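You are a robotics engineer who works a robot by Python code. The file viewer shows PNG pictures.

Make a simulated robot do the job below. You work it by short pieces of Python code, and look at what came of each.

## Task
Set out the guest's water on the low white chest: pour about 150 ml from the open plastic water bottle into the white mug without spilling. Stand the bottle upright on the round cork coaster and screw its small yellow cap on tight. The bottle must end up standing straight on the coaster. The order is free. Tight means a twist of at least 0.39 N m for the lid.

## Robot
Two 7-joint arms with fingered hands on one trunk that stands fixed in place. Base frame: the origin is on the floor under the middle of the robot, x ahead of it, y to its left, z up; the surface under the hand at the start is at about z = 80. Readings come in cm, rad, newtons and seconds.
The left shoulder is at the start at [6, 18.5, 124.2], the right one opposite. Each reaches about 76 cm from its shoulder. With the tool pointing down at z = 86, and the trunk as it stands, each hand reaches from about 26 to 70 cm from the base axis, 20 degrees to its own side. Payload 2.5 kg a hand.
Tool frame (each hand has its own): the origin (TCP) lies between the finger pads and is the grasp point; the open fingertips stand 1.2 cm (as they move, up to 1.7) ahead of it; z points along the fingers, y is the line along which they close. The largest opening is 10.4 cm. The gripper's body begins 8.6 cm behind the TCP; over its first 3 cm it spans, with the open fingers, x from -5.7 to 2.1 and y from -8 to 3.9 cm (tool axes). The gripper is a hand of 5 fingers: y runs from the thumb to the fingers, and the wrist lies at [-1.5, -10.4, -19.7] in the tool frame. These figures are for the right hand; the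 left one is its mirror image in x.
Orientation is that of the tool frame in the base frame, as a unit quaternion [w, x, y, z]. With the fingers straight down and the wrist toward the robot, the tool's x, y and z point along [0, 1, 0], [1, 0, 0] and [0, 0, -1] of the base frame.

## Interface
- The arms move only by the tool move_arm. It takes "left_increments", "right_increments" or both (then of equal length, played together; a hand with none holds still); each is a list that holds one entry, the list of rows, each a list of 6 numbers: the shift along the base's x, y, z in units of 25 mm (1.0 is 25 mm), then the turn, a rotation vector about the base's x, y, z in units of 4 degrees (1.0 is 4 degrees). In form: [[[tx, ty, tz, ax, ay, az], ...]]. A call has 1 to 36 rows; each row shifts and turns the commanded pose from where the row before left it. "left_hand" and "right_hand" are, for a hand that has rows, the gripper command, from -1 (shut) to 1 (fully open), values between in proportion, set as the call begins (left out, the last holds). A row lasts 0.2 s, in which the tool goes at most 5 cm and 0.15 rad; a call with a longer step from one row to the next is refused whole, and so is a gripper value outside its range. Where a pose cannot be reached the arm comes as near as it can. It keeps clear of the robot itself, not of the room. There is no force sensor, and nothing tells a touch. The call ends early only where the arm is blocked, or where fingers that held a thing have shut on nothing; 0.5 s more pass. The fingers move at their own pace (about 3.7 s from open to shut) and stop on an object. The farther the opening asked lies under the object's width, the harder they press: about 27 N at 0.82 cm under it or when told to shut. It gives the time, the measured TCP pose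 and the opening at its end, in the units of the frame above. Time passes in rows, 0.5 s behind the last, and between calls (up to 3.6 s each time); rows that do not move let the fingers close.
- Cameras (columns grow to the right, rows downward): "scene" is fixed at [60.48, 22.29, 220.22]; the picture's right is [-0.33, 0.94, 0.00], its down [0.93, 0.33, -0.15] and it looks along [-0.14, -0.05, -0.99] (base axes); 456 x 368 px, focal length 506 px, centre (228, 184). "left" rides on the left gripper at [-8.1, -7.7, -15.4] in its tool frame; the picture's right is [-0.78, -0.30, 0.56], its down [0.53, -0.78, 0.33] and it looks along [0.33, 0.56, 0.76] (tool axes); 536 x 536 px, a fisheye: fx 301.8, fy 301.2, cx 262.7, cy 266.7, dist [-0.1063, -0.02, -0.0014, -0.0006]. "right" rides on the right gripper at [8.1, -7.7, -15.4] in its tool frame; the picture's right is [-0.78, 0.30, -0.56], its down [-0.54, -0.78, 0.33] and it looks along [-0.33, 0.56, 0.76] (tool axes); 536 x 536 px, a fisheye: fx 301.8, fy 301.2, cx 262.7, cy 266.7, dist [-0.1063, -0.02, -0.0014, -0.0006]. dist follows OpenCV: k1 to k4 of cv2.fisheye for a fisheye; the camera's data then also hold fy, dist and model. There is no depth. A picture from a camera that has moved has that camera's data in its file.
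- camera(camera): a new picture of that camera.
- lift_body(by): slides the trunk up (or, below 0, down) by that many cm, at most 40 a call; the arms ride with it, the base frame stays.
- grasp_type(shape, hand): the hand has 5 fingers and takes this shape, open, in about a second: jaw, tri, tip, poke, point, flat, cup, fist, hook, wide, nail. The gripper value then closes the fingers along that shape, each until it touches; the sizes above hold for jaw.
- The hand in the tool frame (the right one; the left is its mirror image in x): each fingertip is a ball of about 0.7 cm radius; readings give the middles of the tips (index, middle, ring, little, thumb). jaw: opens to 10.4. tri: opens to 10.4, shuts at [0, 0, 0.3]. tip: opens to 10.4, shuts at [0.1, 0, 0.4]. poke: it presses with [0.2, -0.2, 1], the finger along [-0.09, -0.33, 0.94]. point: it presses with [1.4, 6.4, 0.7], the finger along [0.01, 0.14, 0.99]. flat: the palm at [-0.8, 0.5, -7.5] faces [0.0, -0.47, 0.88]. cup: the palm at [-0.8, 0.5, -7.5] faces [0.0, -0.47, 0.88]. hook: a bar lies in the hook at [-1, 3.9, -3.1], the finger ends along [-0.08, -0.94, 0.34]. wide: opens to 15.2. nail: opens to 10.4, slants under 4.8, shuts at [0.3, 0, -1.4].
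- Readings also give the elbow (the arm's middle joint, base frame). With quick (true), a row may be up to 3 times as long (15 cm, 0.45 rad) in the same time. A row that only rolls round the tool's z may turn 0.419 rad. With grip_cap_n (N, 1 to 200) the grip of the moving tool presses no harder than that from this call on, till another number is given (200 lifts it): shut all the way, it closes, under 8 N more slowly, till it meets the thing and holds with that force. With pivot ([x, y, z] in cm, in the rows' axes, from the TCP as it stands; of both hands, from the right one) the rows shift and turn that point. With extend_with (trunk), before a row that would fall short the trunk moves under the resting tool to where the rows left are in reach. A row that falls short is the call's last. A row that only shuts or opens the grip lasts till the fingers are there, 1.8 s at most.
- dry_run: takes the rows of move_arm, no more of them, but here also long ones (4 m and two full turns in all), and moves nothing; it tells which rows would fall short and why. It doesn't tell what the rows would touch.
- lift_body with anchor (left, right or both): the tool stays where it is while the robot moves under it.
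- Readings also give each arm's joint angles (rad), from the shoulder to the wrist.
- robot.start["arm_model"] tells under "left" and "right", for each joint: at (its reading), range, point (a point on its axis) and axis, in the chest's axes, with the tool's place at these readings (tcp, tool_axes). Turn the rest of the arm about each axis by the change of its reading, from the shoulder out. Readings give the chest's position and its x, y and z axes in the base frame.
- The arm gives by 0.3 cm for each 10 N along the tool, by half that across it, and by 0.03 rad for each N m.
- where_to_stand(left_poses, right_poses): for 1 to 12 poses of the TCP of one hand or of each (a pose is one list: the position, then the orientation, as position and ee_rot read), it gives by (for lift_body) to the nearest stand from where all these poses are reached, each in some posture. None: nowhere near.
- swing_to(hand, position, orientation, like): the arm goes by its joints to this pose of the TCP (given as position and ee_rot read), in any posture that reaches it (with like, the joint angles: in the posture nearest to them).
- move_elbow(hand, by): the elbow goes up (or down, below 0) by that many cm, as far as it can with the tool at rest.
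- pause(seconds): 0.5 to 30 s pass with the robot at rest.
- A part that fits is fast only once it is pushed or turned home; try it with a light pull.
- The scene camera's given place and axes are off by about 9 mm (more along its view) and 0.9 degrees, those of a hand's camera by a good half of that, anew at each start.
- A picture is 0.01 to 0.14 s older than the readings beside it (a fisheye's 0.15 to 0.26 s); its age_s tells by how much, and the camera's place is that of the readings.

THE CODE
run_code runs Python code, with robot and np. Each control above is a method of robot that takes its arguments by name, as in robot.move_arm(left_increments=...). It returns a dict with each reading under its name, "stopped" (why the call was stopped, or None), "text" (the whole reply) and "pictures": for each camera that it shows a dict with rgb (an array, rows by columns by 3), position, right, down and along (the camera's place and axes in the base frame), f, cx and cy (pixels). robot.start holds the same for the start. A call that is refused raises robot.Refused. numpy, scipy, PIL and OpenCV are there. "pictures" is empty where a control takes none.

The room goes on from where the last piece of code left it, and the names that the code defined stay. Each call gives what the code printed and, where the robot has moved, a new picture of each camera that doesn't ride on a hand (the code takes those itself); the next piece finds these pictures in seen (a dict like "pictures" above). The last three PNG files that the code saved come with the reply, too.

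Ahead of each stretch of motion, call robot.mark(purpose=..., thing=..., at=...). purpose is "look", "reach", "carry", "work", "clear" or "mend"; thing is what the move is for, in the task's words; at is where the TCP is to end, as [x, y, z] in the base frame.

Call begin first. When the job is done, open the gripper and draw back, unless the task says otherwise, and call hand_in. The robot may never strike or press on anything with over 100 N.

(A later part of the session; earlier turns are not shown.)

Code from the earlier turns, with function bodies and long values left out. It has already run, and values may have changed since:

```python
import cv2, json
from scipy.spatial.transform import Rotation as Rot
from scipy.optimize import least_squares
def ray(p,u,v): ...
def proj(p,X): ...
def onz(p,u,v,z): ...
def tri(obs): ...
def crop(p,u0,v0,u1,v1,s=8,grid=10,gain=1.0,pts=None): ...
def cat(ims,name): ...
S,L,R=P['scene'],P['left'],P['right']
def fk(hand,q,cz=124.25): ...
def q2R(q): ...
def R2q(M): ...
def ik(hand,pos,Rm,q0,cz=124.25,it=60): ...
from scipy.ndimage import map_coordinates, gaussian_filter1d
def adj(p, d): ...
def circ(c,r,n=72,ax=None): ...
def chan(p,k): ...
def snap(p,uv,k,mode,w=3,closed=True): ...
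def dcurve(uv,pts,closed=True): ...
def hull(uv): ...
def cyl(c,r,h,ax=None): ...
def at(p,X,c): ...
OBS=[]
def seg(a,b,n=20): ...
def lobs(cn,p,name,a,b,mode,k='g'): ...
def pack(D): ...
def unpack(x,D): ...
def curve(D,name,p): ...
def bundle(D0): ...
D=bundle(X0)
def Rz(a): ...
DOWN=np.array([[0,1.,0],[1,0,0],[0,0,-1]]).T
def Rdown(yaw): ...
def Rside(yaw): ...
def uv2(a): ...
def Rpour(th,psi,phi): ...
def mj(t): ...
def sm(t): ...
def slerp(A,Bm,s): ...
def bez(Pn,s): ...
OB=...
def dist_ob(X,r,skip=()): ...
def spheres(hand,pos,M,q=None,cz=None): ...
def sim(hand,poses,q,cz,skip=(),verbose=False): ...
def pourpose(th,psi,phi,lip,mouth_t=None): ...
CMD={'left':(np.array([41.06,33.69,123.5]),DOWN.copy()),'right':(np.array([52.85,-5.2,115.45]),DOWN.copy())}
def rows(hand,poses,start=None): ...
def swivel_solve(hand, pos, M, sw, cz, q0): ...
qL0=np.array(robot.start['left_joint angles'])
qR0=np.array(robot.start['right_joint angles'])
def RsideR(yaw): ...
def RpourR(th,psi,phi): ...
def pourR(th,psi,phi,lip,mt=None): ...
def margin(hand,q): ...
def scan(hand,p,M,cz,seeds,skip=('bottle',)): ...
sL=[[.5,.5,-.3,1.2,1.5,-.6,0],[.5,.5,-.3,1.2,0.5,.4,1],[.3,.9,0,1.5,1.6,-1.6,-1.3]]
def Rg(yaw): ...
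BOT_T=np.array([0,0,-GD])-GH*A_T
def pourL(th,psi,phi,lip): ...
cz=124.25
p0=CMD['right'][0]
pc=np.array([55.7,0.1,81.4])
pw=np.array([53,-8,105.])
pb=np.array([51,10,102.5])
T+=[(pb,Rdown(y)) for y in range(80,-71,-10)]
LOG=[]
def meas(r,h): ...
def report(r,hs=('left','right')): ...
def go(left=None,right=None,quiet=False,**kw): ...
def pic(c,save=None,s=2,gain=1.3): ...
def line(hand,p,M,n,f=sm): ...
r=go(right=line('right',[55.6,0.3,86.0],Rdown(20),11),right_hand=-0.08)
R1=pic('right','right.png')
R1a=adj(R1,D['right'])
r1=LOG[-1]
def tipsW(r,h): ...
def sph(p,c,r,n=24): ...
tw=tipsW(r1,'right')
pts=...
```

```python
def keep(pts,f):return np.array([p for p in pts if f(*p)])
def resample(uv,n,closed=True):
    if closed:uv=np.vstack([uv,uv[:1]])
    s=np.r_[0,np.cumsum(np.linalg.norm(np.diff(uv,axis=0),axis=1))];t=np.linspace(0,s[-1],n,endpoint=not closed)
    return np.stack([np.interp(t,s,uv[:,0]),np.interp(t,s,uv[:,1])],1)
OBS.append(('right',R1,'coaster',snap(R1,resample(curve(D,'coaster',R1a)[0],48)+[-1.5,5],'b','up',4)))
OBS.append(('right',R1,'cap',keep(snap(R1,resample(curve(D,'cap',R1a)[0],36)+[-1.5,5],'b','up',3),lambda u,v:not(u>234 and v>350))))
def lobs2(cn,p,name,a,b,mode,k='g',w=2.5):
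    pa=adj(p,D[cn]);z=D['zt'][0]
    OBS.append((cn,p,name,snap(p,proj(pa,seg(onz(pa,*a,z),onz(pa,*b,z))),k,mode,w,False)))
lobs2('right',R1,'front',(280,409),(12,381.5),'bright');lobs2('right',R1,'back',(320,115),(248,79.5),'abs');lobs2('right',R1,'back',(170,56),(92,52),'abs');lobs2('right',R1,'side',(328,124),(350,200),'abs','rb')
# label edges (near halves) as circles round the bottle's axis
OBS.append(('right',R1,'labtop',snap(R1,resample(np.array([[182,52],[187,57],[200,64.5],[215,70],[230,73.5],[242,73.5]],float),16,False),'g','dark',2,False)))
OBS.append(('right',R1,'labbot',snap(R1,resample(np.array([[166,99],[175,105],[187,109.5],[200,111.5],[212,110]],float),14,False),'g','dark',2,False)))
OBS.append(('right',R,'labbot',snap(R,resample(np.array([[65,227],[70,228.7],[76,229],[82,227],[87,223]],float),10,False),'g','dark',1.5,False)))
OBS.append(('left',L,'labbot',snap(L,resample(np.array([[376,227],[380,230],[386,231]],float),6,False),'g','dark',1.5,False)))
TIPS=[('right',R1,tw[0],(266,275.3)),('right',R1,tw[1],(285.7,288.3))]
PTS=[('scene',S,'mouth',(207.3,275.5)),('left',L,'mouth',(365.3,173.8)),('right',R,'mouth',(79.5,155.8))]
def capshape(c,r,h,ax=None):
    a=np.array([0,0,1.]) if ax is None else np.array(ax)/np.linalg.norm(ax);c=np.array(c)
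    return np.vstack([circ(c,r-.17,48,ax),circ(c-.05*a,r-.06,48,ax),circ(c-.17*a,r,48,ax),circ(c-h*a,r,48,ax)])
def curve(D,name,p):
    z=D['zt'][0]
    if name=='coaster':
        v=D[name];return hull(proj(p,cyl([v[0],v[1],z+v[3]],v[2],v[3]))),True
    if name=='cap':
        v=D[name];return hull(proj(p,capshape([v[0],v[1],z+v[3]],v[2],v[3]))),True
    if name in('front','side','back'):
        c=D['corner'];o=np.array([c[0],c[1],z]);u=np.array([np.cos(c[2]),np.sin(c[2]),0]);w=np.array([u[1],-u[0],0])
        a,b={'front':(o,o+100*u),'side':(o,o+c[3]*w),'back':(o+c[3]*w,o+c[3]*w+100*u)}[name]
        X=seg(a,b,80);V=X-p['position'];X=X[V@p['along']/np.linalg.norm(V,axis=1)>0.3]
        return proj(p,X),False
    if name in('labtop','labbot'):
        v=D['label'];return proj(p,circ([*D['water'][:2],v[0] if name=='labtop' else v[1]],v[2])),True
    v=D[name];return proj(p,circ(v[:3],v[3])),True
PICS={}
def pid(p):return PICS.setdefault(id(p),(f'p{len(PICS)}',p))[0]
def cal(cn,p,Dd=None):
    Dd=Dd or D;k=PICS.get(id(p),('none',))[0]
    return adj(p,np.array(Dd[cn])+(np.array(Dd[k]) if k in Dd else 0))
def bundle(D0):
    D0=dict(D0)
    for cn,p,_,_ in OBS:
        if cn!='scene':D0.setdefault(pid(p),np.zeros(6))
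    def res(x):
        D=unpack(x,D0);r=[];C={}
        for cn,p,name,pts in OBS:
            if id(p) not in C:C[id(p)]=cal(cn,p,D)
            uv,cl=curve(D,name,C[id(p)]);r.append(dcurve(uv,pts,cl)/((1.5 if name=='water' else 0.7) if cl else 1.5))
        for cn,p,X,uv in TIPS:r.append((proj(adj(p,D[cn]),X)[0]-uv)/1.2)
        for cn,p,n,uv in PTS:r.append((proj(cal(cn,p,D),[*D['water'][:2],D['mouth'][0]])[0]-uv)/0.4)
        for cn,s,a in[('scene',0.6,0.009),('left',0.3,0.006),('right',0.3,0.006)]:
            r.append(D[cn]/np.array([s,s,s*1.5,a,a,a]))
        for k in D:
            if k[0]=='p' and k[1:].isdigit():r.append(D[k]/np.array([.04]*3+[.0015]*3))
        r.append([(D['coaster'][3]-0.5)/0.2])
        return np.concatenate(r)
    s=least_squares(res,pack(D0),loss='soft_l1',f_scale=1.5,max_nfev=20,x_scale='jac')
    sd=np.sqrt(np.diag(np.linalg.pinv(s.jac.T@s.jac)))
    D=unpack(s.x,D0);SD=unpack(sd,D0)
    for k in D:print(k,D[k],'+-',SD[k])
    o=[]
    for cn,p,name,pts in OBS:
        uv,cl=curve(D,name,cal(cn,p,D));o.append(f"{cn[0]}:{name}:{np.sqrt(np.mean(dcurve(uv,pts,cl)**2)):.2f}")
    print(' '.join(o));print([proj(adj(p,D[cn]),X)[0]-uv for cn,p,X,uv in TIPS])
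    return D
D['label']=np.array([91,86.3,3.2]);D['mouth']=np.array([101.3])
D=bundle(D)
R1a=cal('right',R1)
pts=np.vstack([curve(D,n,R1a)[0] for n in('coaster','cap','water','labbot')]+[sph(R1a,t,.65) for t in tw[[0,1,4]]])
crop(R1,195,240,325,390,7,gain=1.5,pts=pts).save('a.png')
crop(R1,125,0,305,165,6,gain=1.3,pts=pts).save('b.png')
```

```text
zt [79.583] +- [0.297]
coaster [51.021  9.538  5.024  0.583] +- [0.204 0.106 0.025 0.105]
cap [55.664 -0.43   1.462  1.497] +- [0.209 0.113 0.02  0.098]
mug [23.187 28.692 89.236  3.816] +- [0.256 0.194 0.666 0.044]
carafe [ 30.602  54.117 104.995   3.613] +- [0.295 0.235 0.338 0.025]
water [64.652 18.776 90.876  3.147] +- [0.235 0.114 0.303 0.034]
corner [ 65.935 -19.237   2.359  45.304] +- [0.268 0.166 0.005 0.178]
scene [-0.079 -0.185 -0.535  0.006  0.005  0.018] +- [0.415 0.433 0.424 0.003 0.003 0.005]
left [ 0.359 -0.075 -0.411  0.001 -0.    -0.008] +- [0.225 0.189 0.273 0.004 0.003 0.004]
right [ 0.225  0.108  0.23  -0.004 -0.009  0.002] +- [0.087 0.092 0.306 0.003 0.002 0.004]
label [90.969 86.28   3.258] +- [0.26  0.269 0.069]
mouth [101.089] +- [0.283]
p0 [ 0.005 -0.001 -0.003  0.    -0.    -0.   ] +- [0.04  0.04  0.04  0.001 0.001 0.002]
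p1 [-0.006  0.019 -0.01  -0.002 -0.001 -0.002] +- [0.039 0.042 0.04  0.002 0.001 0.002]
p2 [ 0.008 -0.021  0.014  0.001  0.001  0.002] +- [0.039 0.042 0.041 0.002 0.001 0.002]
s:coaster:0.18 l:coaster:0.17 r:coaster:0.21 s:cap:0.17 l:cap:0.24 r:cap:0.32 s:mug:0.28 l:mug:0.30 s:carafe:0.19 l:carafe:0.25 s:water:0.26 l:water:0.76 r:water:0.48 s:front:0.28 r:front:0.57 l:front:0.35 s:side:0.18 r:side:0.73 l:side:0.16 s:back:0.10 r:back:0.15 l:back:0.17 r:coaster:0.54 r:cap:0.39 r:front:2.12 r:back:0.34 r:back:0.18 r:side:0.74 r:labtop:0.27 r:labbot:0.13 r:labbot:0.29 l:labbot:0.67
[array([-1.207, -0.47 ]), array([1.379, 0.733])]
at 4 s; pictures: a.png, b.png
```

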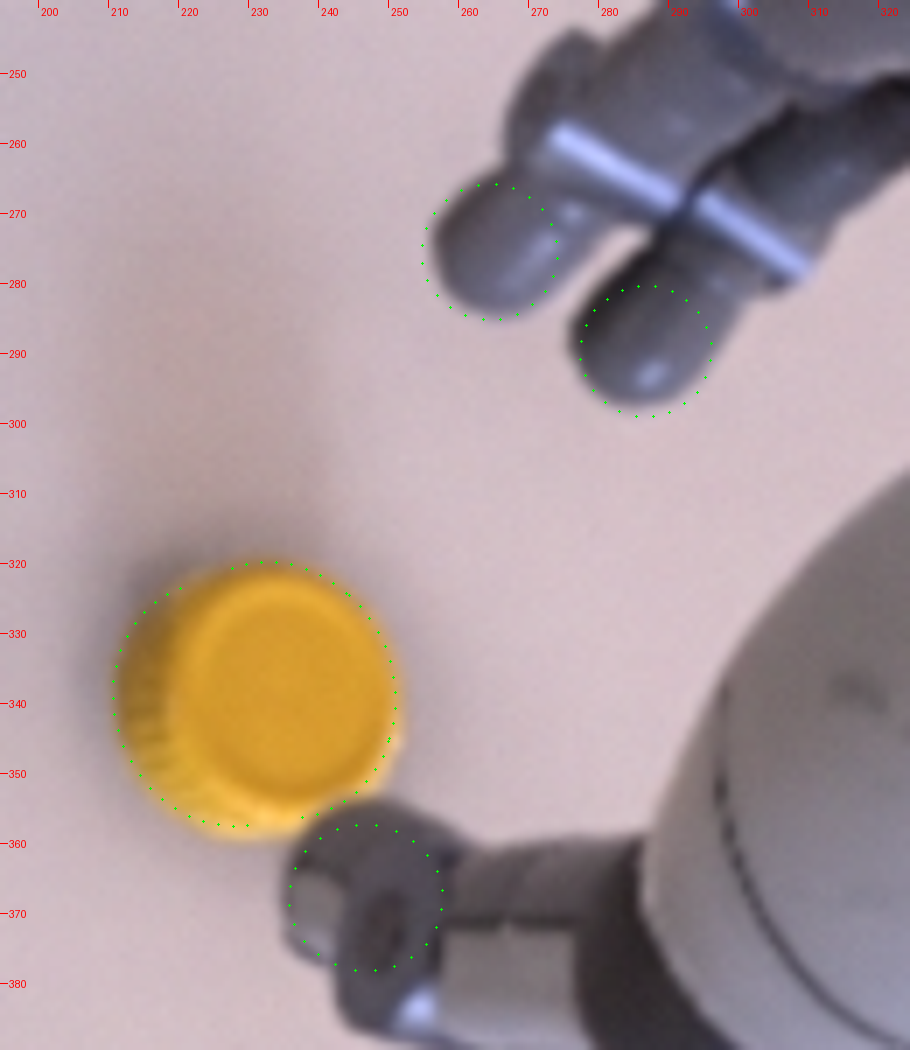

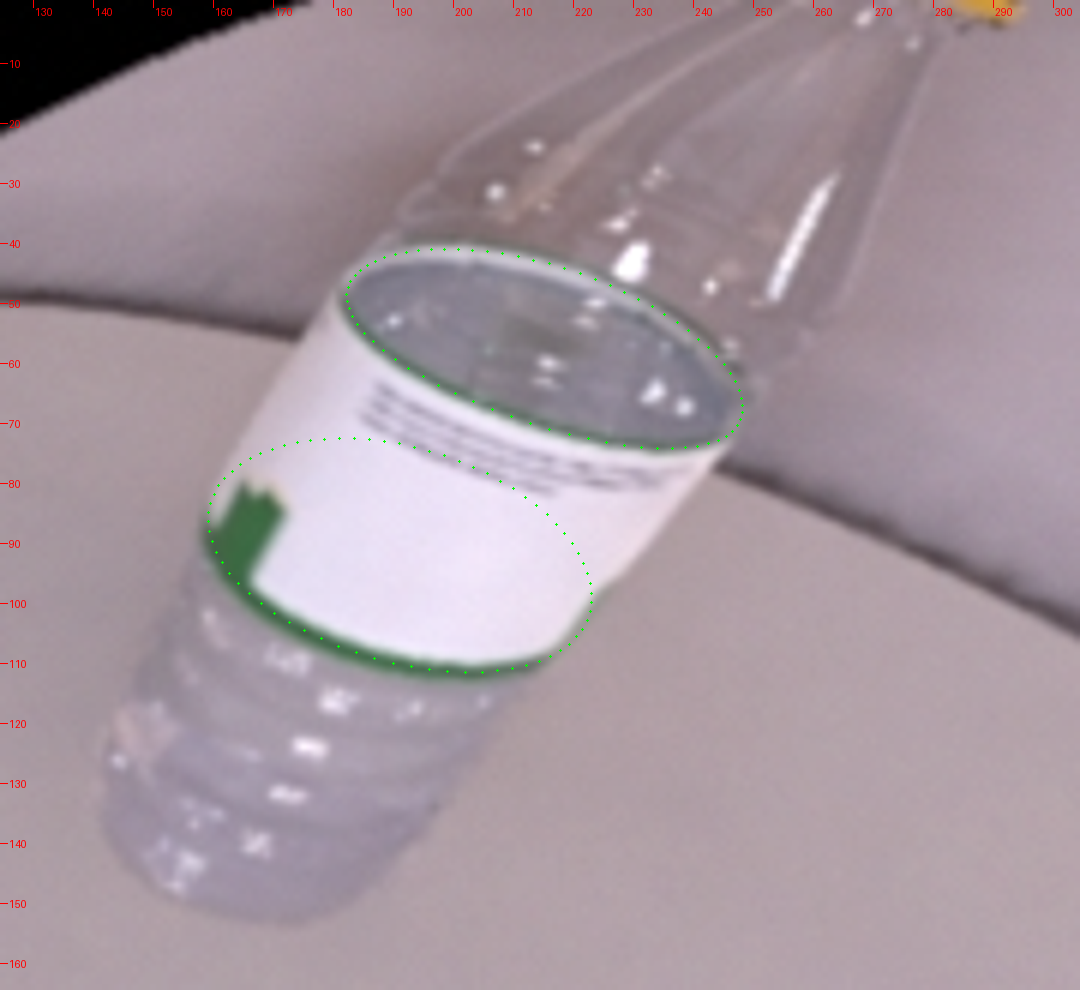

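```python
tgt=np.array([55.55,-0.38,81.2])-np.array([-0.08,-0.06,0.06])
p0=CMD['right'][0]
r2=go(right=[(bez([p0,[tgt[0],tgt[1],84],tgt],sm(t)),Rdown(20)) for t in np.linspace(0,1,6)[1:]])
R2=pic('right');R2a=cal('right',R2);tw2=tipsW(r2,'right')
pts=np.vstack([curve(D,n,R2a)[0] for n in('coaster','cap','water','labbot')]+[sph(R2a,t,.65) for t in tw2[[0,1,4]]])
crop(R2,205,240,335,390,7,gain=1.5,pts=pts).save('a.png')
crop(R2,0,0,400,430,3,grid=50,gain=1.3,pts=pts).save('c.png')
```

```text
t 4.8 stopped None chest [-0.01, -0.1, 124.29]
right [55.68 -0.32 81.25] err [0.05 0.   0.11] rot err deg [-0.254  0.038  0.044] open 4.73 
  q [1.075, 0.211, -1.63, 1.0, -2.419, 0.67, -2.302] elbow [29.72, -22.04, 111.55] 
  tips [[0.76, 3.13, 0.42], [-0.95, 3.12, 0.33], [-2.49, -0.74, -5.55], [-3.72, -0.78, -6.24], [0.03, -3.22, 0.25]]
at 5 s; pictures: scene, a.png, c.png
```

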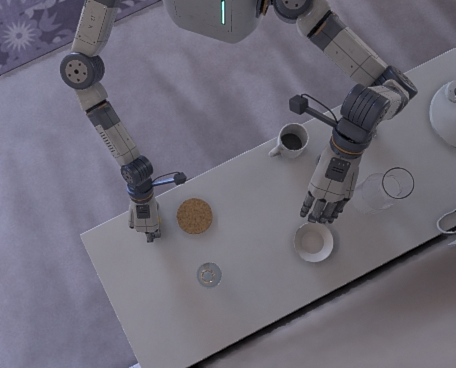

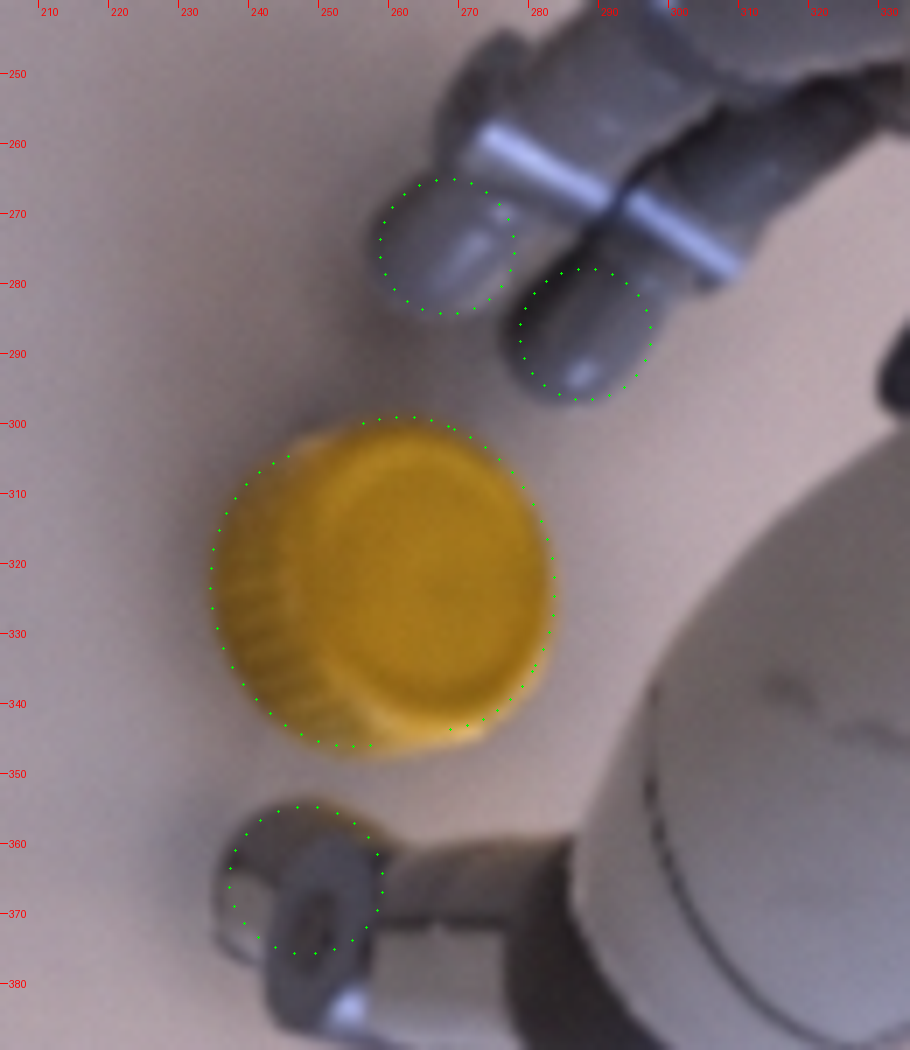

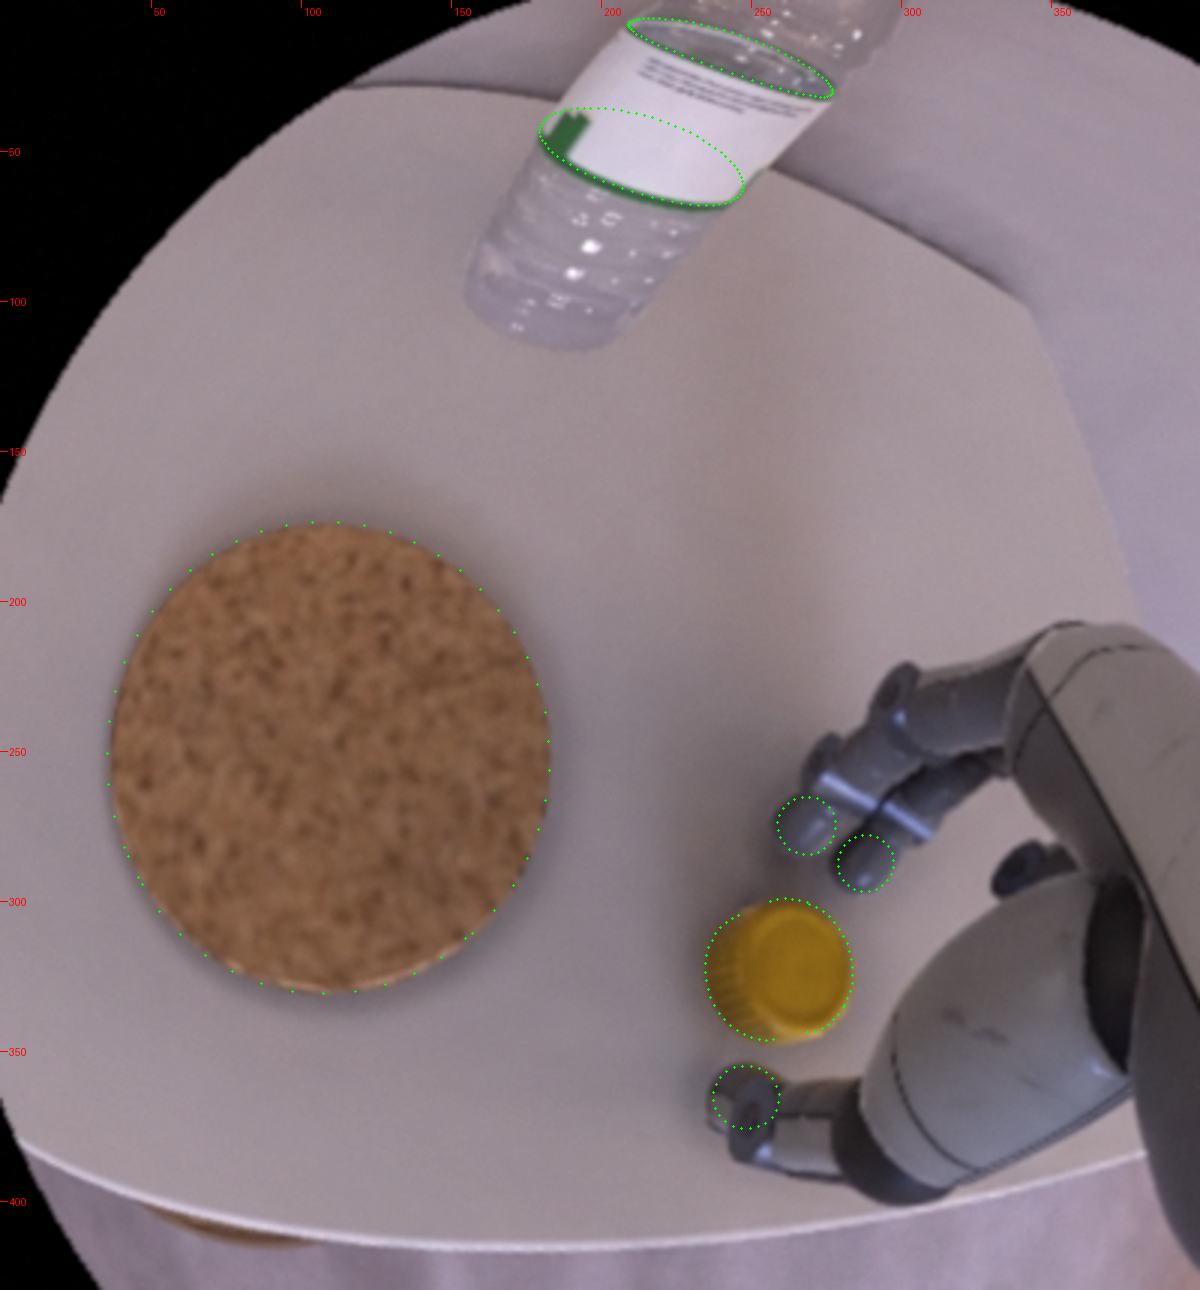

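```python
p=CMD['right'][0]+[-0.06,0,-0.33]
r3=go(right=[(p,Rdown(20))]*5,right_hand=-1,grip_cap_n=14)
R3=pic('right');R3a=cal('right',R3);tw3=tipsW(r3,'right')
pts=np.vstack([curve(D,n,R3a)[0] for n in('coaster','cap')]+[sph(R3a,t,.65) for t in tw3[[0,1,4]]])
crop(R3,205,240,335,390,7,gain=1.5,pts=pts).save('a.png')
print(r3['text'])
```

```text
t 6.3 stopped None chest [-0.02, -0.09, 124.29]
right [55.79 -0.08 81.24] err [0.22 0.24 0.43] rot err deg [ 0.244 -0.451  0.204] open 2.87 
  q [1.073, 0.209, -1.628, 0.995, -2.428, 0.656, -2.295] elbow [29.43, -22.14, 111.03] 
  tips [[0.92, 1.87, 0.53], [-0.84, 1.49, 0.37], [-2.49, -0.74, -5.55], [-3.72, -0.78, -6.24], [-0.01, -2.95, 0.3]]
time_s: 6.3
left_position: [41.02, 33.72, 123.5]
left_ee_rot: [-0.001, 0.707, 0.707, 0.001]
left_opening: 10.38
left_shape: jaw
left_fingertips: [[-0.64, 5.73, 0.25], [1.22, 5.88, 0.43], [2.84, 6.0, -0.01], [4.25, 5.61, -2.0], [0.02, -5.93, 0.19]]
left_joint angles: [1.215, 1.147, -0.298, 1.84, 1.29, -1.951, 0.398]
left_elbow: [17.94, 42.97, 122.09]
right_position: [55.79, -0.08, 81.24]
right_ee_rot: [0.002, 0.572, 0.82, 0.004]
right_opening: 2.87
right_shape: tri
right_fingertips: [[0.92, 1.87, 0.53], [-0.84, 1.49, 0.37], [-2.49, -0.74, -5.55], [-3.72, -0.78, -6.24], [-0.01, -2.95, 0.3]]
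right_joint angles: [1.073, 0.209, -1.628, 0.995, -2.428, 0.656, -2.295]
right_elbow: [29.43, -22.14, 111.03]
right joints allow a turn about the tool's z of: [1.047, -0.175]
trunk travel left (down, up): [-63.7, 30.3]
chest position: [-0.02, -0.09, 124.29]
chest axes: [[1.0, 0.0, 0.0003], [0.0, 1.0, 0.0], [-0.0003, 0.0, 1.0]]
at 6 s; pictures: scene, a.png
```

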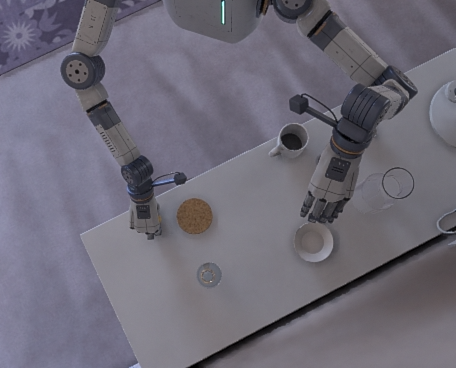

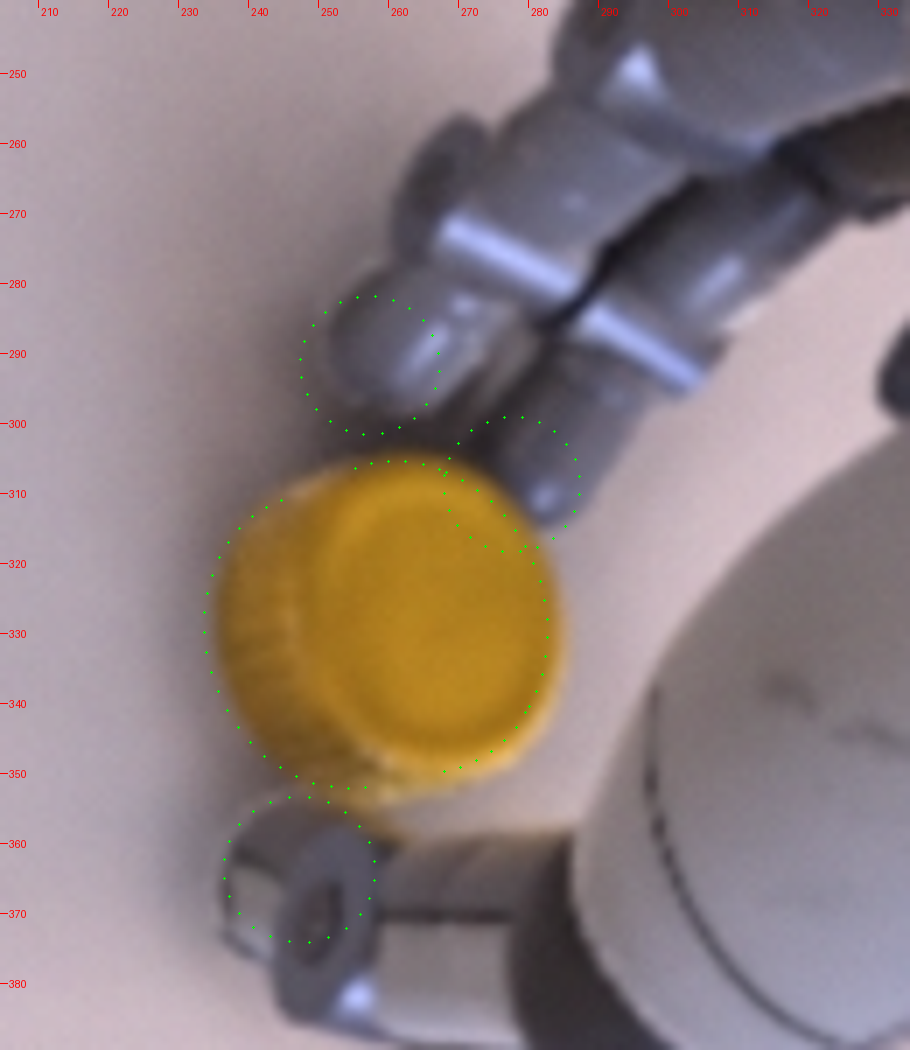

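```python
p=CMD['right'][0]+[0,0,0.45]
r3=go(right=[(p,Rdown(20))]*3)
R3=pic('right');R3a=cal('right',R3);tw3=tipsW(r3,'right')
OBS.append(('right',R2,'coaster',snap(R2,resample(curve(D,'coaster',R2a)[0],48),'b','up',3)))
OBS.append(('right',R2,'cap',snap(R2,resample(curve(D,'cap',R2a)[0],36),'b','up',2.5)))
lobs2('right',R2,'back',(338,98),(262,58),'abs')
import inspect
_b=bundle
def bundle(D0,verbose=True):
    D0=dict(D0)
    for cn,p,_,_ in OBS:
        if cn!='scene':D0.setdefault(pid(p),np.zeros(6))
    def res(x):
        D=unpack(x,D0);r=[];C={}
        for cn,p,name,pts in OBS:
            if id(p) not in C:C[id(p)]=cal(cn,p,D)
            uv,cl=curve(D,name,C[id(p)]);r.append(dcurve(uv,pts,cl)/((2 if name=='water' else 0.8) if cl else (4 if name=='front' else 2)))
        for cn,p,X,uv in TIPS:r.append((proj(adj(p,D[cn]),X)[0]-uv)/1.2)
        for cn,p,n,uv in PTS:r.append((proj(cal(cn,p,D),[*D['water'][:2],D['mouth'][0]])[0]-uv)/0.4)
        for cn,s,a in[('scene',0.6,0.009),('left',0.3,0.006),('right',0.3,0.006)]:
            r.append(D[cn]/np.array([s,s,s*1.5,a,a,a]))
        for k in D:
            if k[0]=='p' and k[1:].isdigit():r.append(D[k]/np.array([.05]*3+[.002]*3))
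        r.append([(D['coaster'][3]-0.5)/0.2]);r.append([(D['zt'][0]-80.0)/0.2]*6)
        return np.concatenate(r)
    s=least_squares(res,pack(D0),loss='soft_l1',f_scale=1.5,max_nfev=15,x_scale='jac')
    sd=np.sqrt(np.diag(np.linalg.pinv(s.jac.T@s.jac)))
    D=unpack(s.x,D0);SD=unpack(sd,D0)
    for k in D:print(k,D[k],'+-',SD[k])
    o=[]
    for cn,p,name,pts in OBS:
        uv,cl=curve(D,name,cal(cn,p,D));o.append(f"{cn[0]}:{name}:{np.sqrt(np.mean(dcurve(uv,pts,cl)**2)):.2f}")
    print(' '.join(o));print([proj(adj(p,D[cn]),X)[0]-uv for cn,p,X,uv in TIPS])
    return D
D=bundle(D);R3a=cal('right',R3)
pts=np.vstack([curve(D,n,R3a)[0] for n in('coaster','cap')]+[sph(R3a,t,.65) for t in tw3[[0,1,4]]])
crop(R3,205,240,335,390,7,gain=1.5,pts=pts).save('a.png')
```

```text
t 7.4 stopped None chest [-0.01, -0.09, 124.28]
right [55.57 -0.21 81.15] err [ 0.    0.11 -0.11] rot err deg [-0.066 -0.094  0.11 ] open 2.03 
  q [1.075, 0.215, -1.63, 1.007, -2.423, 0.668, -2.297] elbow [29.41, -22.3, 111.46] 
  tips [[0.75, 0.99, 0.43], [-0.91, 1.21, 0.35], [-2.55, -0.72, -5.89], [-3.62, -0.81, -6.48], [-0.07, -2.84, 0.33]]
zt [79.972] +- [0.079]
coaster [50.861  9.645  5.033  0.384] +- [0.13  0.092 0.024 0.092]
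cap [55.414 -0.34   1.472  1.412] +- [0.119 0.086 0.016 0.064]
mug [23.133 28.824 89.56   3.806] +- [0.256 0.19  0.684 0.048]
carafe [ 30.598  54.159 105.29    3.604] +- [0.285 0.237 0.267 0.027]
water [64.453 18.835 91.209  3.14 ] +- [0.154 0.109 0.181 0.043]
corner [ 65.685 -19.106   2.359  45.244] +- [0.205 0.134 0.005 0.166]
scene [ 0.064 -0.297 -0.498  0.006  0.005  0.02 ] +- [0.425 0.46  0.453 0.003 0.003 0.005]
left [ 0.202 -0.021 -0.571  0.002  0.001 -0.005] +- [0.204 0.198 0.239 0.004 0.003 0.004]
right [ 0.218  0.101 -0.142 -0.003 -0.008  0.002] +- [0.089 0.088 0.156 0.003 0.003 0.004]
label [91.247 86.558  3.227] +- [0.11  0.118 0.071]
mouth [101.398] +- [0.149]
p0 [ 0.005 -0.001 -0.005  0.     0.    -0.001] +- [0.05  0.05  0.05  0.002 0.002 0.002]
p1 [-0.001  0.023 -0.    -0.003 -0.001 -0.001] +- [0.048 0.051 0.048 0.002 0.002 0.002]
p2 [-0.011 -0.024  0.041  0.001  0.001  0.005] +- [0.042 0.043 0.045 0.002 0.002 0.002]
p3 [ 0.022 -0.008 -0.039  0.001 -0.001 -0.002] +- [0.043 0.042 0.046 0.002 0.002 0.002]
s:coaster:0.22 l:coaster:0.17 r:coaster:0.23 s:cap:0.25 l:cap:0.24 r:cap:0.45 s:mug:0.29 l:mug:0.30 s:carafe:0.19 l:carafe:0.26 s:water:0.29 l:water:0.75 r:water:0.45 s:front:0.49 r:front:0.61 l:front:0.56 s:side:0.20 r:side:0.77 l:side:0.24 s:back:0.17 r:back:0.17 l:back:0.26 r:coaster:0.55 r:cap:0.35 r:front:2.14 r:back:0.21 r:back:0.21 r:side:0.72 r:labtop:0.20 r:labbot:0.10 r:labbot:0.27 l:labbot:0.66 r:coaster:0.64 r:cap:0.44 r:back:0.37
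[array([-1.188, -0.213]), array([0.993, 0.761])]
at 7 s; pictures: scene, a.png
```

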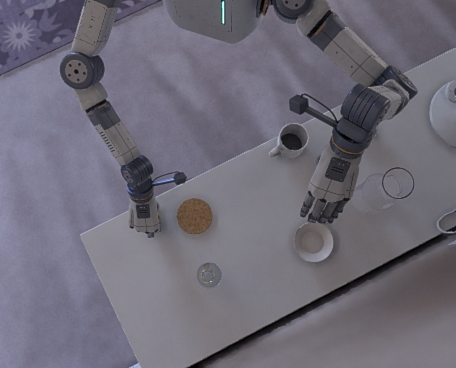

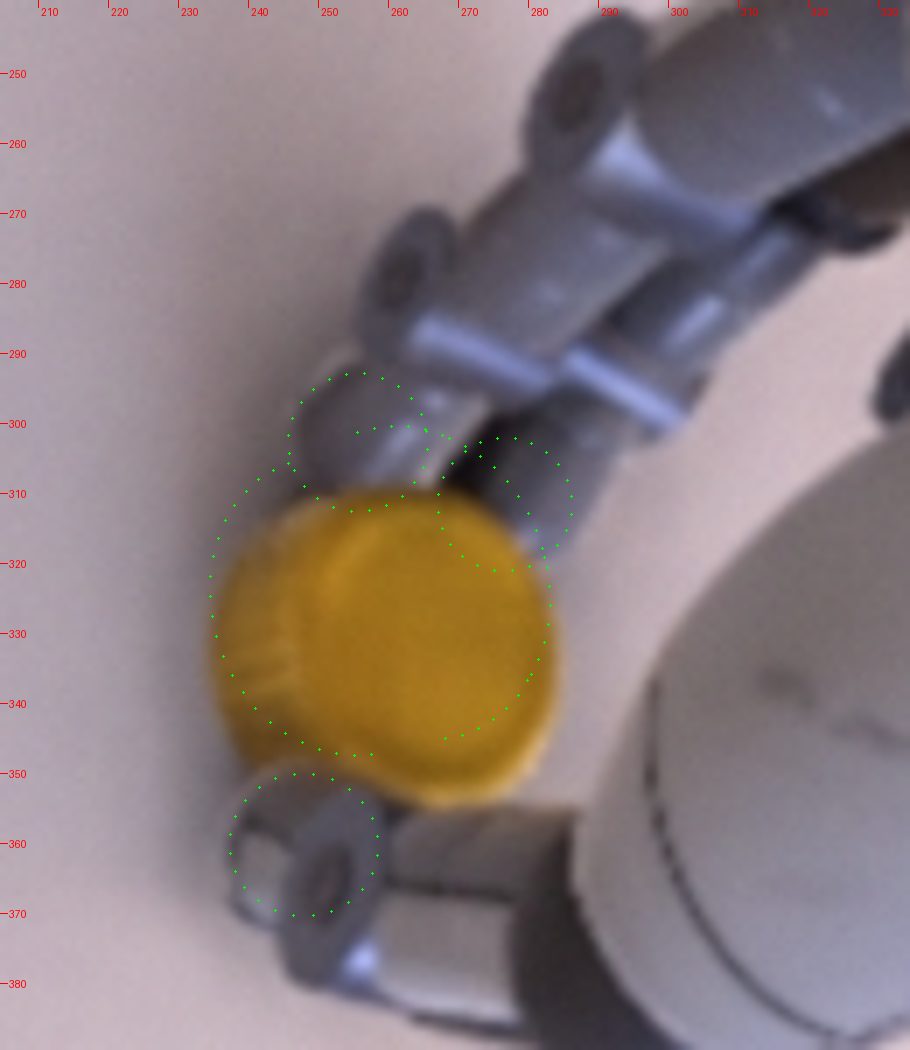

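```python
robot.mark(purpose='carry',thing='small yellow cap',at=[54,-4,104])
p=CMD['right'][0]
r4=go(right=[(p+[0,0,z],Rdown(20)) for z in(0.3,0.9,1.7,2.2)])
R4=pic('right');R4a=adj(R4,D['right']);tw4=tipsW(r4,'right')
p,M=meas(r4,'right')
pts=np.vstack([hull(proj(R4a,capshape(p+M@[0,0,-0.27],1.5,1.42)))]+[sph(R4a,t,.65) for t in tw4[[0,1,4]]])
crop(R4,205,240,335,390,7,gain=1.5,pts=pts).save('a.png')
```

```text
t 8.6 stopped None chest [0.01, -0.09, 124.28]
right [55.33 -0.46 83.41] err [-0.24 -0.14 -0.05] rot err deg [-0.028  0.16  -0.05 ] open 2.02 
  q [1.114, 0.26, -1.621, 1.105, -2.414, 0.731, -2.281] elbow [29.87, -23.6, 112.54] 
  tips [[0.84, 0.93, 0.45], [-0.9, 1.19, 0.38], [-2.48, -0.52, -6.57], [-3.69, -0.62, -7.02], [-0.07, -2.84, 0.33]]
at 9 s; pictures: scene, a.png
```

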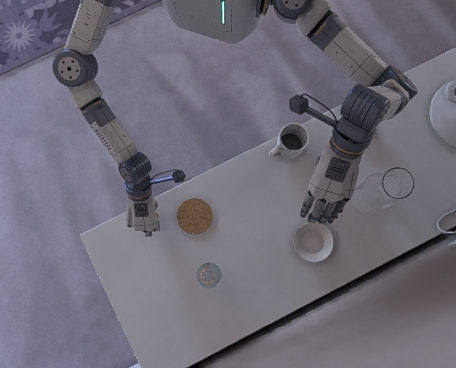

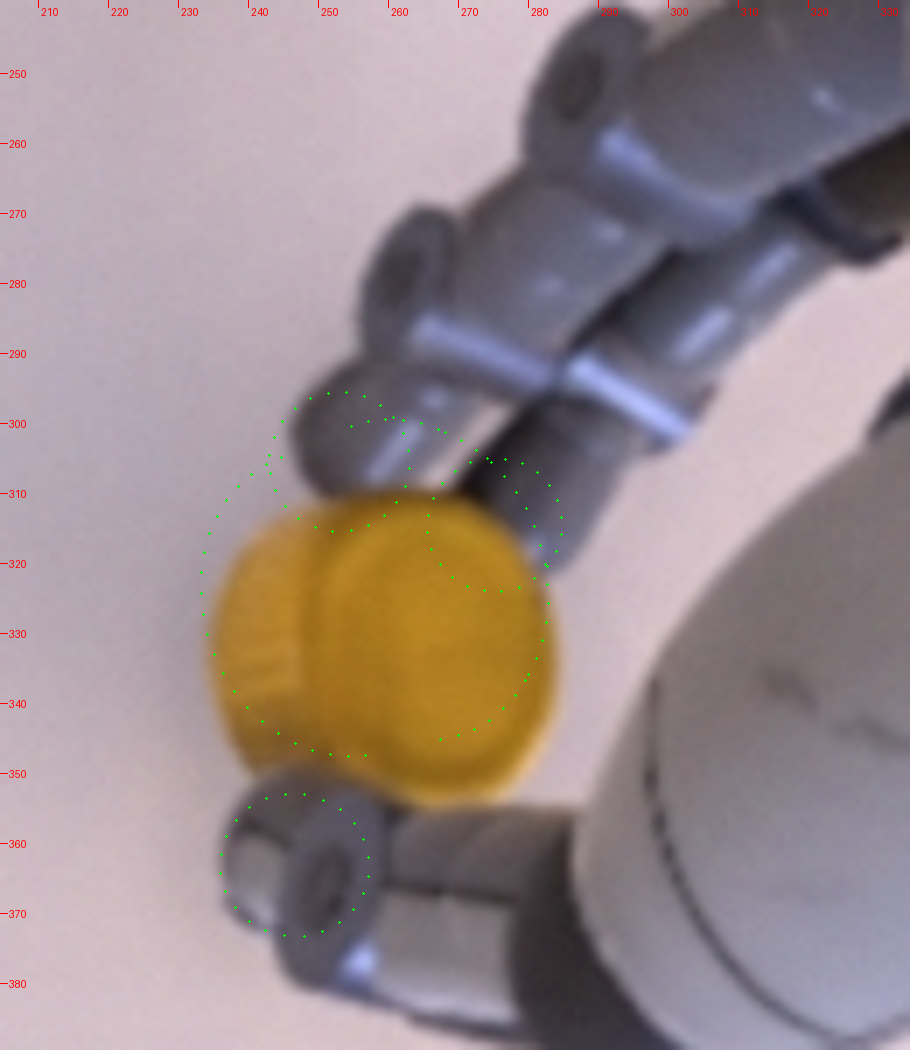

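```python
def picavg(c,n=5):
    ps=[pic(c) for _ in range(n)];p=dict(ps[-1]);p['rgb']=np.mean([x['rgb'].astype(float) for x in ps],0);return p
def toolcam(hand,p,r):
    pp,M=meas(r,hand);q=dict(p);q['position']=M.T@(p['position']-pp)
    for k in('right','down','along'):q[k]=M.T@p[k]
    return q
R4=picavg('right')
for pp,rr in[(R,robot.start),(R1,r1),(R2,r2),(R4,r4)]:
    t=toolcam('right',pp,rr);print(t['position'],t['right'],t['down'],t['along'])
TCAM={'right':toolcam('right',R,robot.start),'left':toolcam('left',L,robot.start)}
def tcam(hand,p):
    q=adj(TCAM[hand],D[hand]);q['rgb']=p['rgb'];return q
def enh(p,box,s,k='r',pts=None,lo=None,hi=None):
    I=chan(p,k);c=I[box[1]:box[3],box[0]:box[2]];lo=c.min() if lo is None else lo;hi=c.max() if hi is None else hi
    q=dict(p);q['rgb']=np.repeat(((I-lo)/(hi-lo)*255)[...,None],3,2);return crop(q,*box,s,pts=pts)
box=(228,294,290,360)
cat([enh(R2,box,11),enh(R4,box,11)],'a.png')
cat([enh(R2,box,11,'b'),enh(R4,box,11,'b')],'b.png')
```

```text
[  8.185  -7.712 -15.473] [-0.777  0.296 -0.555] [-0.534 -0.777  0.333] [-0.333  0.556  0.762]
[  8.355  -7.692 -15.357] [-0.777  0.297 -0.555] [-0.534 -0.778  0.331] [-0.333  0.554  0.763]
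[  8.368  -7.815 -15.216] [-0.776  0.296 -0.557] [-0.534 -0.778  0.331] [-0.335  0.555  0.762]
[  8.305  -7.574 -15.385] [-0.774  0.296 -0.56 ] [-0.537 -0.775  0.333] [-0.336  0.558  0.759]
at 9 s; pictures: a.png, b.png
```

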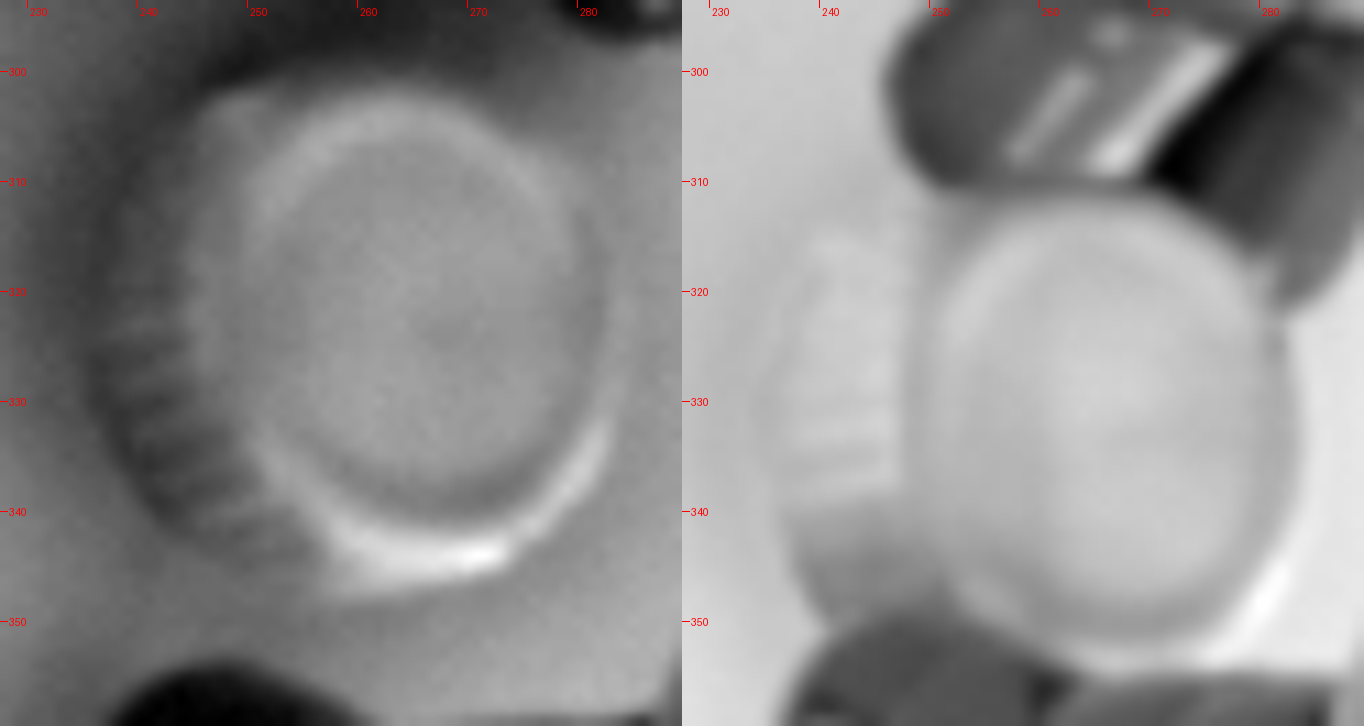

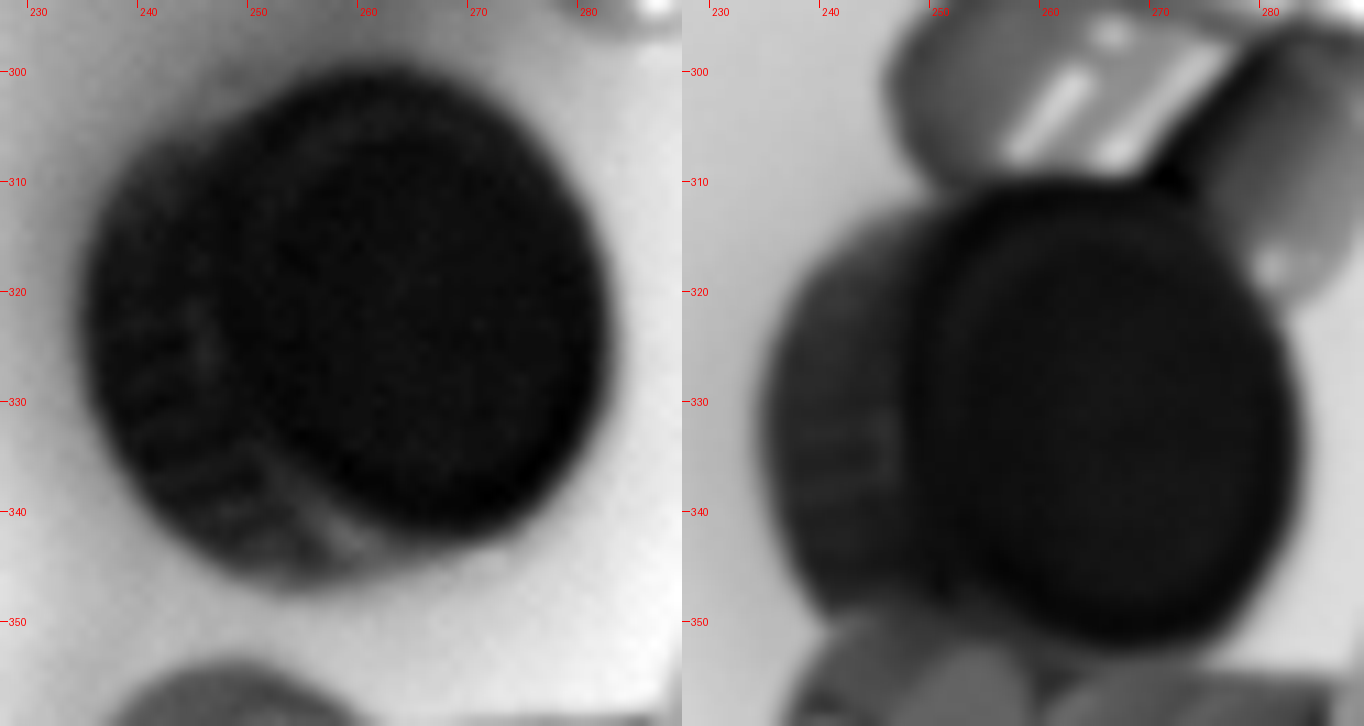

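```python
for pp,c in[(R,([52.85,-5.2,115.45],DOWN)),(R1,([55.6,0.3,86.0],Rdown(20))),(R2,(tgt,Rdown(20))),(R3,(tgt+[-.06,0,.12],Rdown(20))),(R4,CMD['right'])]:
    M=c[1];print(M.T@(pp['position']-c[0]),M.T@pp['right'],M.T@pp['along'])
def ribangle(p,box):
    I=chan(p,'r');I=I-cv2.GaussianBlur(I,(0,0),2.5);u0,v0,u1,v1=box
    best=[]
    for a in np.arange(-40,20,1.):
        uu=np.arange(u0,u1+.1,.5);vv=np.arange(v0,v1,.25)
        A=map_coordinates(I,[vv[:,None]+(uu-uu.mean())[None]*np.tan(np.radians(a)),np.repeat(uu[None],len(vv),0)],order=3)
        best.append((np.var(np.diff(A.mean(1))),a))
    return max(best)[1]
print(ribangle(R2,(239,323,245,336)),ribangle(R4,(238,328,245,339)))
def axv(a,b):v=np.array([a,b,-1.]);return v/np.linalg.norm(v)
def fitcap(p,mask,x0,rh=None,zprior=None):
    t=tcam('right',p)
    x=np.array(x0,float)
    for _ in range(2):
        pts=keep(snap(p,resample(hull(proj(t,capshape(x[:3],x[5],x[6],axv(*x[3:5])))),60),'b','up',2.5),mask)
        def res(x):
            r=[dcurve(hull(proj(t,capshape(x[:3],x[5],x[6],axv(*x[3:5])))),pts)/.5]
            r.append([(x[2]-zprior)/.1])
            r.append(x[3:5]/.003 if rh is None else (x[5:7]-rh)/.01)
            return np.concatenate(r)
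        s=least_squares(res,x,loss='soft_l1');x=s.x
    d=np.diff(proj(t,np.array([x[:3]-axv(*x[3:5]),x[:3]])),axis=0)[0]
    print(x,'tilt deg',np.degrees(x[3:5]),'sd',np.sqrt(np.diag(np.linalg.inv(s.jac.T@s.jac))),'rib',np.degrees(np.arctan2(d[1],d[0])))
    return x,crop(p,225,290,295,365,9,gain=1.5,pts=np.vstack([hull(proj(t,capshape(x[:3],x[5],x[6],axv(*x[3:5])))),proj(t,circ(x[:3],1.15,30,axv(*x[3:5])))]))
x2,i2=fitcap(R2,lambda u,v:True,[0,0,-.2,0,0,1.47,1.41],None,-.2)
x4,i4=fitcap(R4,lambda u,v:not(u<258 and v>347),[0,-.7,-.2,0,-.1,1.47,1.41],x2[5:7],-.3)
cat([i2,i4],'a.png')
```

```text
[  8.26  -7.72 -15.45] [-0.776  0.295 -0.558] [-0.336  0.555  0.761]
[  8.374  -7.775 -15.41 ] [-0.774  0.299 -0.558] [-0.336  0.552  0.763]
[  8.405  -7.742 -15.31 ] [-0.774  0.298 -0.559] [-0.338  0.553  0.761]
[  8.417  -7.717 -15.31 ] [-0.775  0.295 -0.559] [-0.336  0.556  0.76 ]
[  8.255  -7.797 -15.36 ] [-0.774  0.297 -0.559] [-0.336  0.556  0.76 ]
-17.0 -9.0
[-0.165 -0.069 -0.2   -0.     0.001  1.477  1.471] tilt deg [-0.005  0.029] sd [0.054 0.051 0.1   0.003 0.003 0.014 0.053] rib -18.342265162854414
[-0.294 -0.731 -0.251  0.054 -0.132  1.458  1.473] tilt deg [ 3.12  -7.577] sd [0.062 0.054 0.11  0.016 0.017 0.012 0.01 ] rib -8.087969601362772
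at 9 s; pictures: a.png
```

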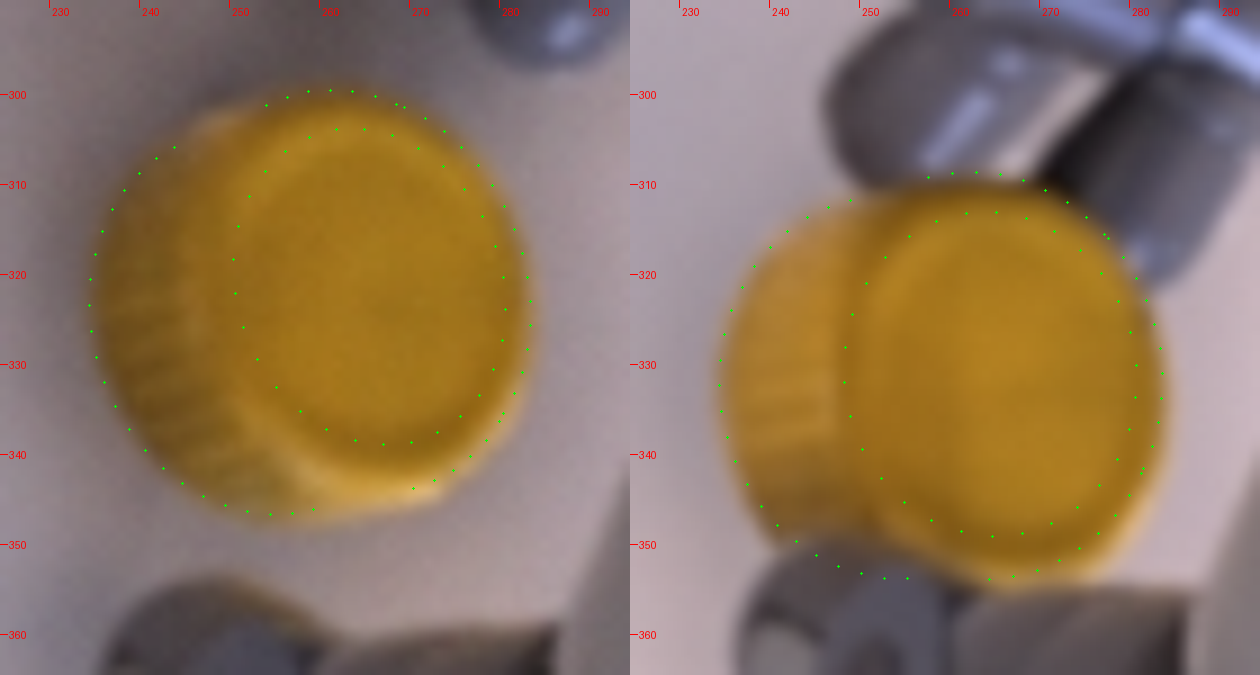

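```python
CAP_C=x4[:3].copy();CAP_A=axv(0.045,-0.12)
def align(a,b):
    v=np.cross(a,b);n=np.linalg.norm(v);return np.eye(3) if n<1e-9 else Rot.from_rotvec(v/n*np.arctan2(n,a@b)).as_matrix()
def Rcap(yaw):return Rdown(yaw)@align(CAP_A,np.array([0,0,-1.]))
p0,M0=CMD['right'];pw=np.array([54,-5.,105])
T=[(bez([p0,p0+[0,-1,9],pw],sm(t)),slerp(M0,Rcap(35),sm(t))) for t in np.linspace(0,1,11)[1:]]
dr=robot.dry_run(right_increments=rows('right',T));print(dr['text'])
if 'every row' in dr['text']:r5=go(right=T)
BXY=D['water'][:2].copy();MUG=D['mug'][:3].copy();HB=21.4
OB.update(mug=(23.13,28.82,4,89.6),handle=(28.7,25.0,1.8,89),bottle=(*BXY,3.3,101.4))
YG=-25;Mg=Rg(YG);pg=np.array([*BXY,80.0])-Mg@BOT_T;ppre=pg-6.8*uv2(YG)+[0,0,3.0]
print(pg,ppre)
for sw in(40,60,70,80):
    qp=swivel_solve('left',ppre,Mg,sw,cz,sL[0]);print(sw,qp)
    mn={}
    for s in np.linspace(0,1,21):
        q=qL0+(qp-qL0)*s;p,M,_,_=fk('left',q,cz)
        if sw==70 and round(s*20)%2==0:print('   ',p)
        for k,v in dist_ob(*spheres('left',p,M,q,cz)).items():mn[k]=round(min(mn.get(k,99),v),1)
    print(mn)
```

```text
every row is in reach
right fingertips at the last pose, as now bent (base frame): [[54.2, -3.8, 104.5], [55.3, -5.1, 104.4], [55.8, -7.2, 111.4], [56.5, -8.2, 111.8], [51.7, -6.6, 105.0]]
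t 11.1 stopped None chest [-0.02, -0.02, 124.25]
right [ 54.1   -4.81 104.93] err [ 0.1   0.19 -0.07] rot err deg [-0.065 -0.015 -0.026] open 2.01 
  q [1.504, 0.504, -1.417, 1.377, -1.751, 1.159, -2.859] elbow [30.58, -29.84, 122.79] 
  tips [[0.9, 1.1, 0.35], [-0.84, 1.27, 0.43], [-2.51, -0.32, -6.57], [-3.69, -0.51, -7.15], [-0.01, -2.73, 0.3]]
[65.702 18.252 88.557] [59.539 21.126 91.557]
40 [ 0.238  0.417 -0.535  1.35   2.017  0.593  0.037]
{'mug': 3.1, 'handle': 2.5, 'carafe': 10.0, 'bowl': 9.4, 'lamp': 19.6, 'bottle': -0.6, 'top': 6.3}
60 [ 0.396  0.579 -0.888  1.35   2.155  0.787  0.207]
{'mug': 4.2, 'handle': 3.1, 'carafe': 10.0, 'bowl': 9.4, 'lamp': 19.6, 'bottle': -1.0, 'top': 6.4}
70 [ 0.505  0.638 -1.089  1.35   2.23   0.876  0.296]
    [ 41.08   33.666 123.523]
    [ 45.743  28.04  121.247]
    [ 49.278  22.416 119.388]
    [ 52.111  17.507 117.997]
    [ 54.676  13.852 116.804]
    [ 57.225  11.759 115.301]
    [ 59.703  11.296 112.928]
    [ 61.743  12.324 109.271]
    [ 62.769  14.556 104.234]
    [62.177 17.618 98.111]
    [59.533 21.106 91.553]
{'mug': 4.8, 'handle': 3.4, 'carafe': 10.0, 'bowl': 9.4, 'lamp': 19.6, 'bottle': -1.6, 'top': 6.3}
80 [ 0.631  0.678 -1.304  1.351  2.312  0.963  0.384]
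{'mug': 5.5, 'handle': 3.7, 'carafe': 10.1, 'bowl': 9.4, 'lamp': 19.6, 'bottle': -2.4, 'top': 6.4}
at 11 s; pictures: scene
```

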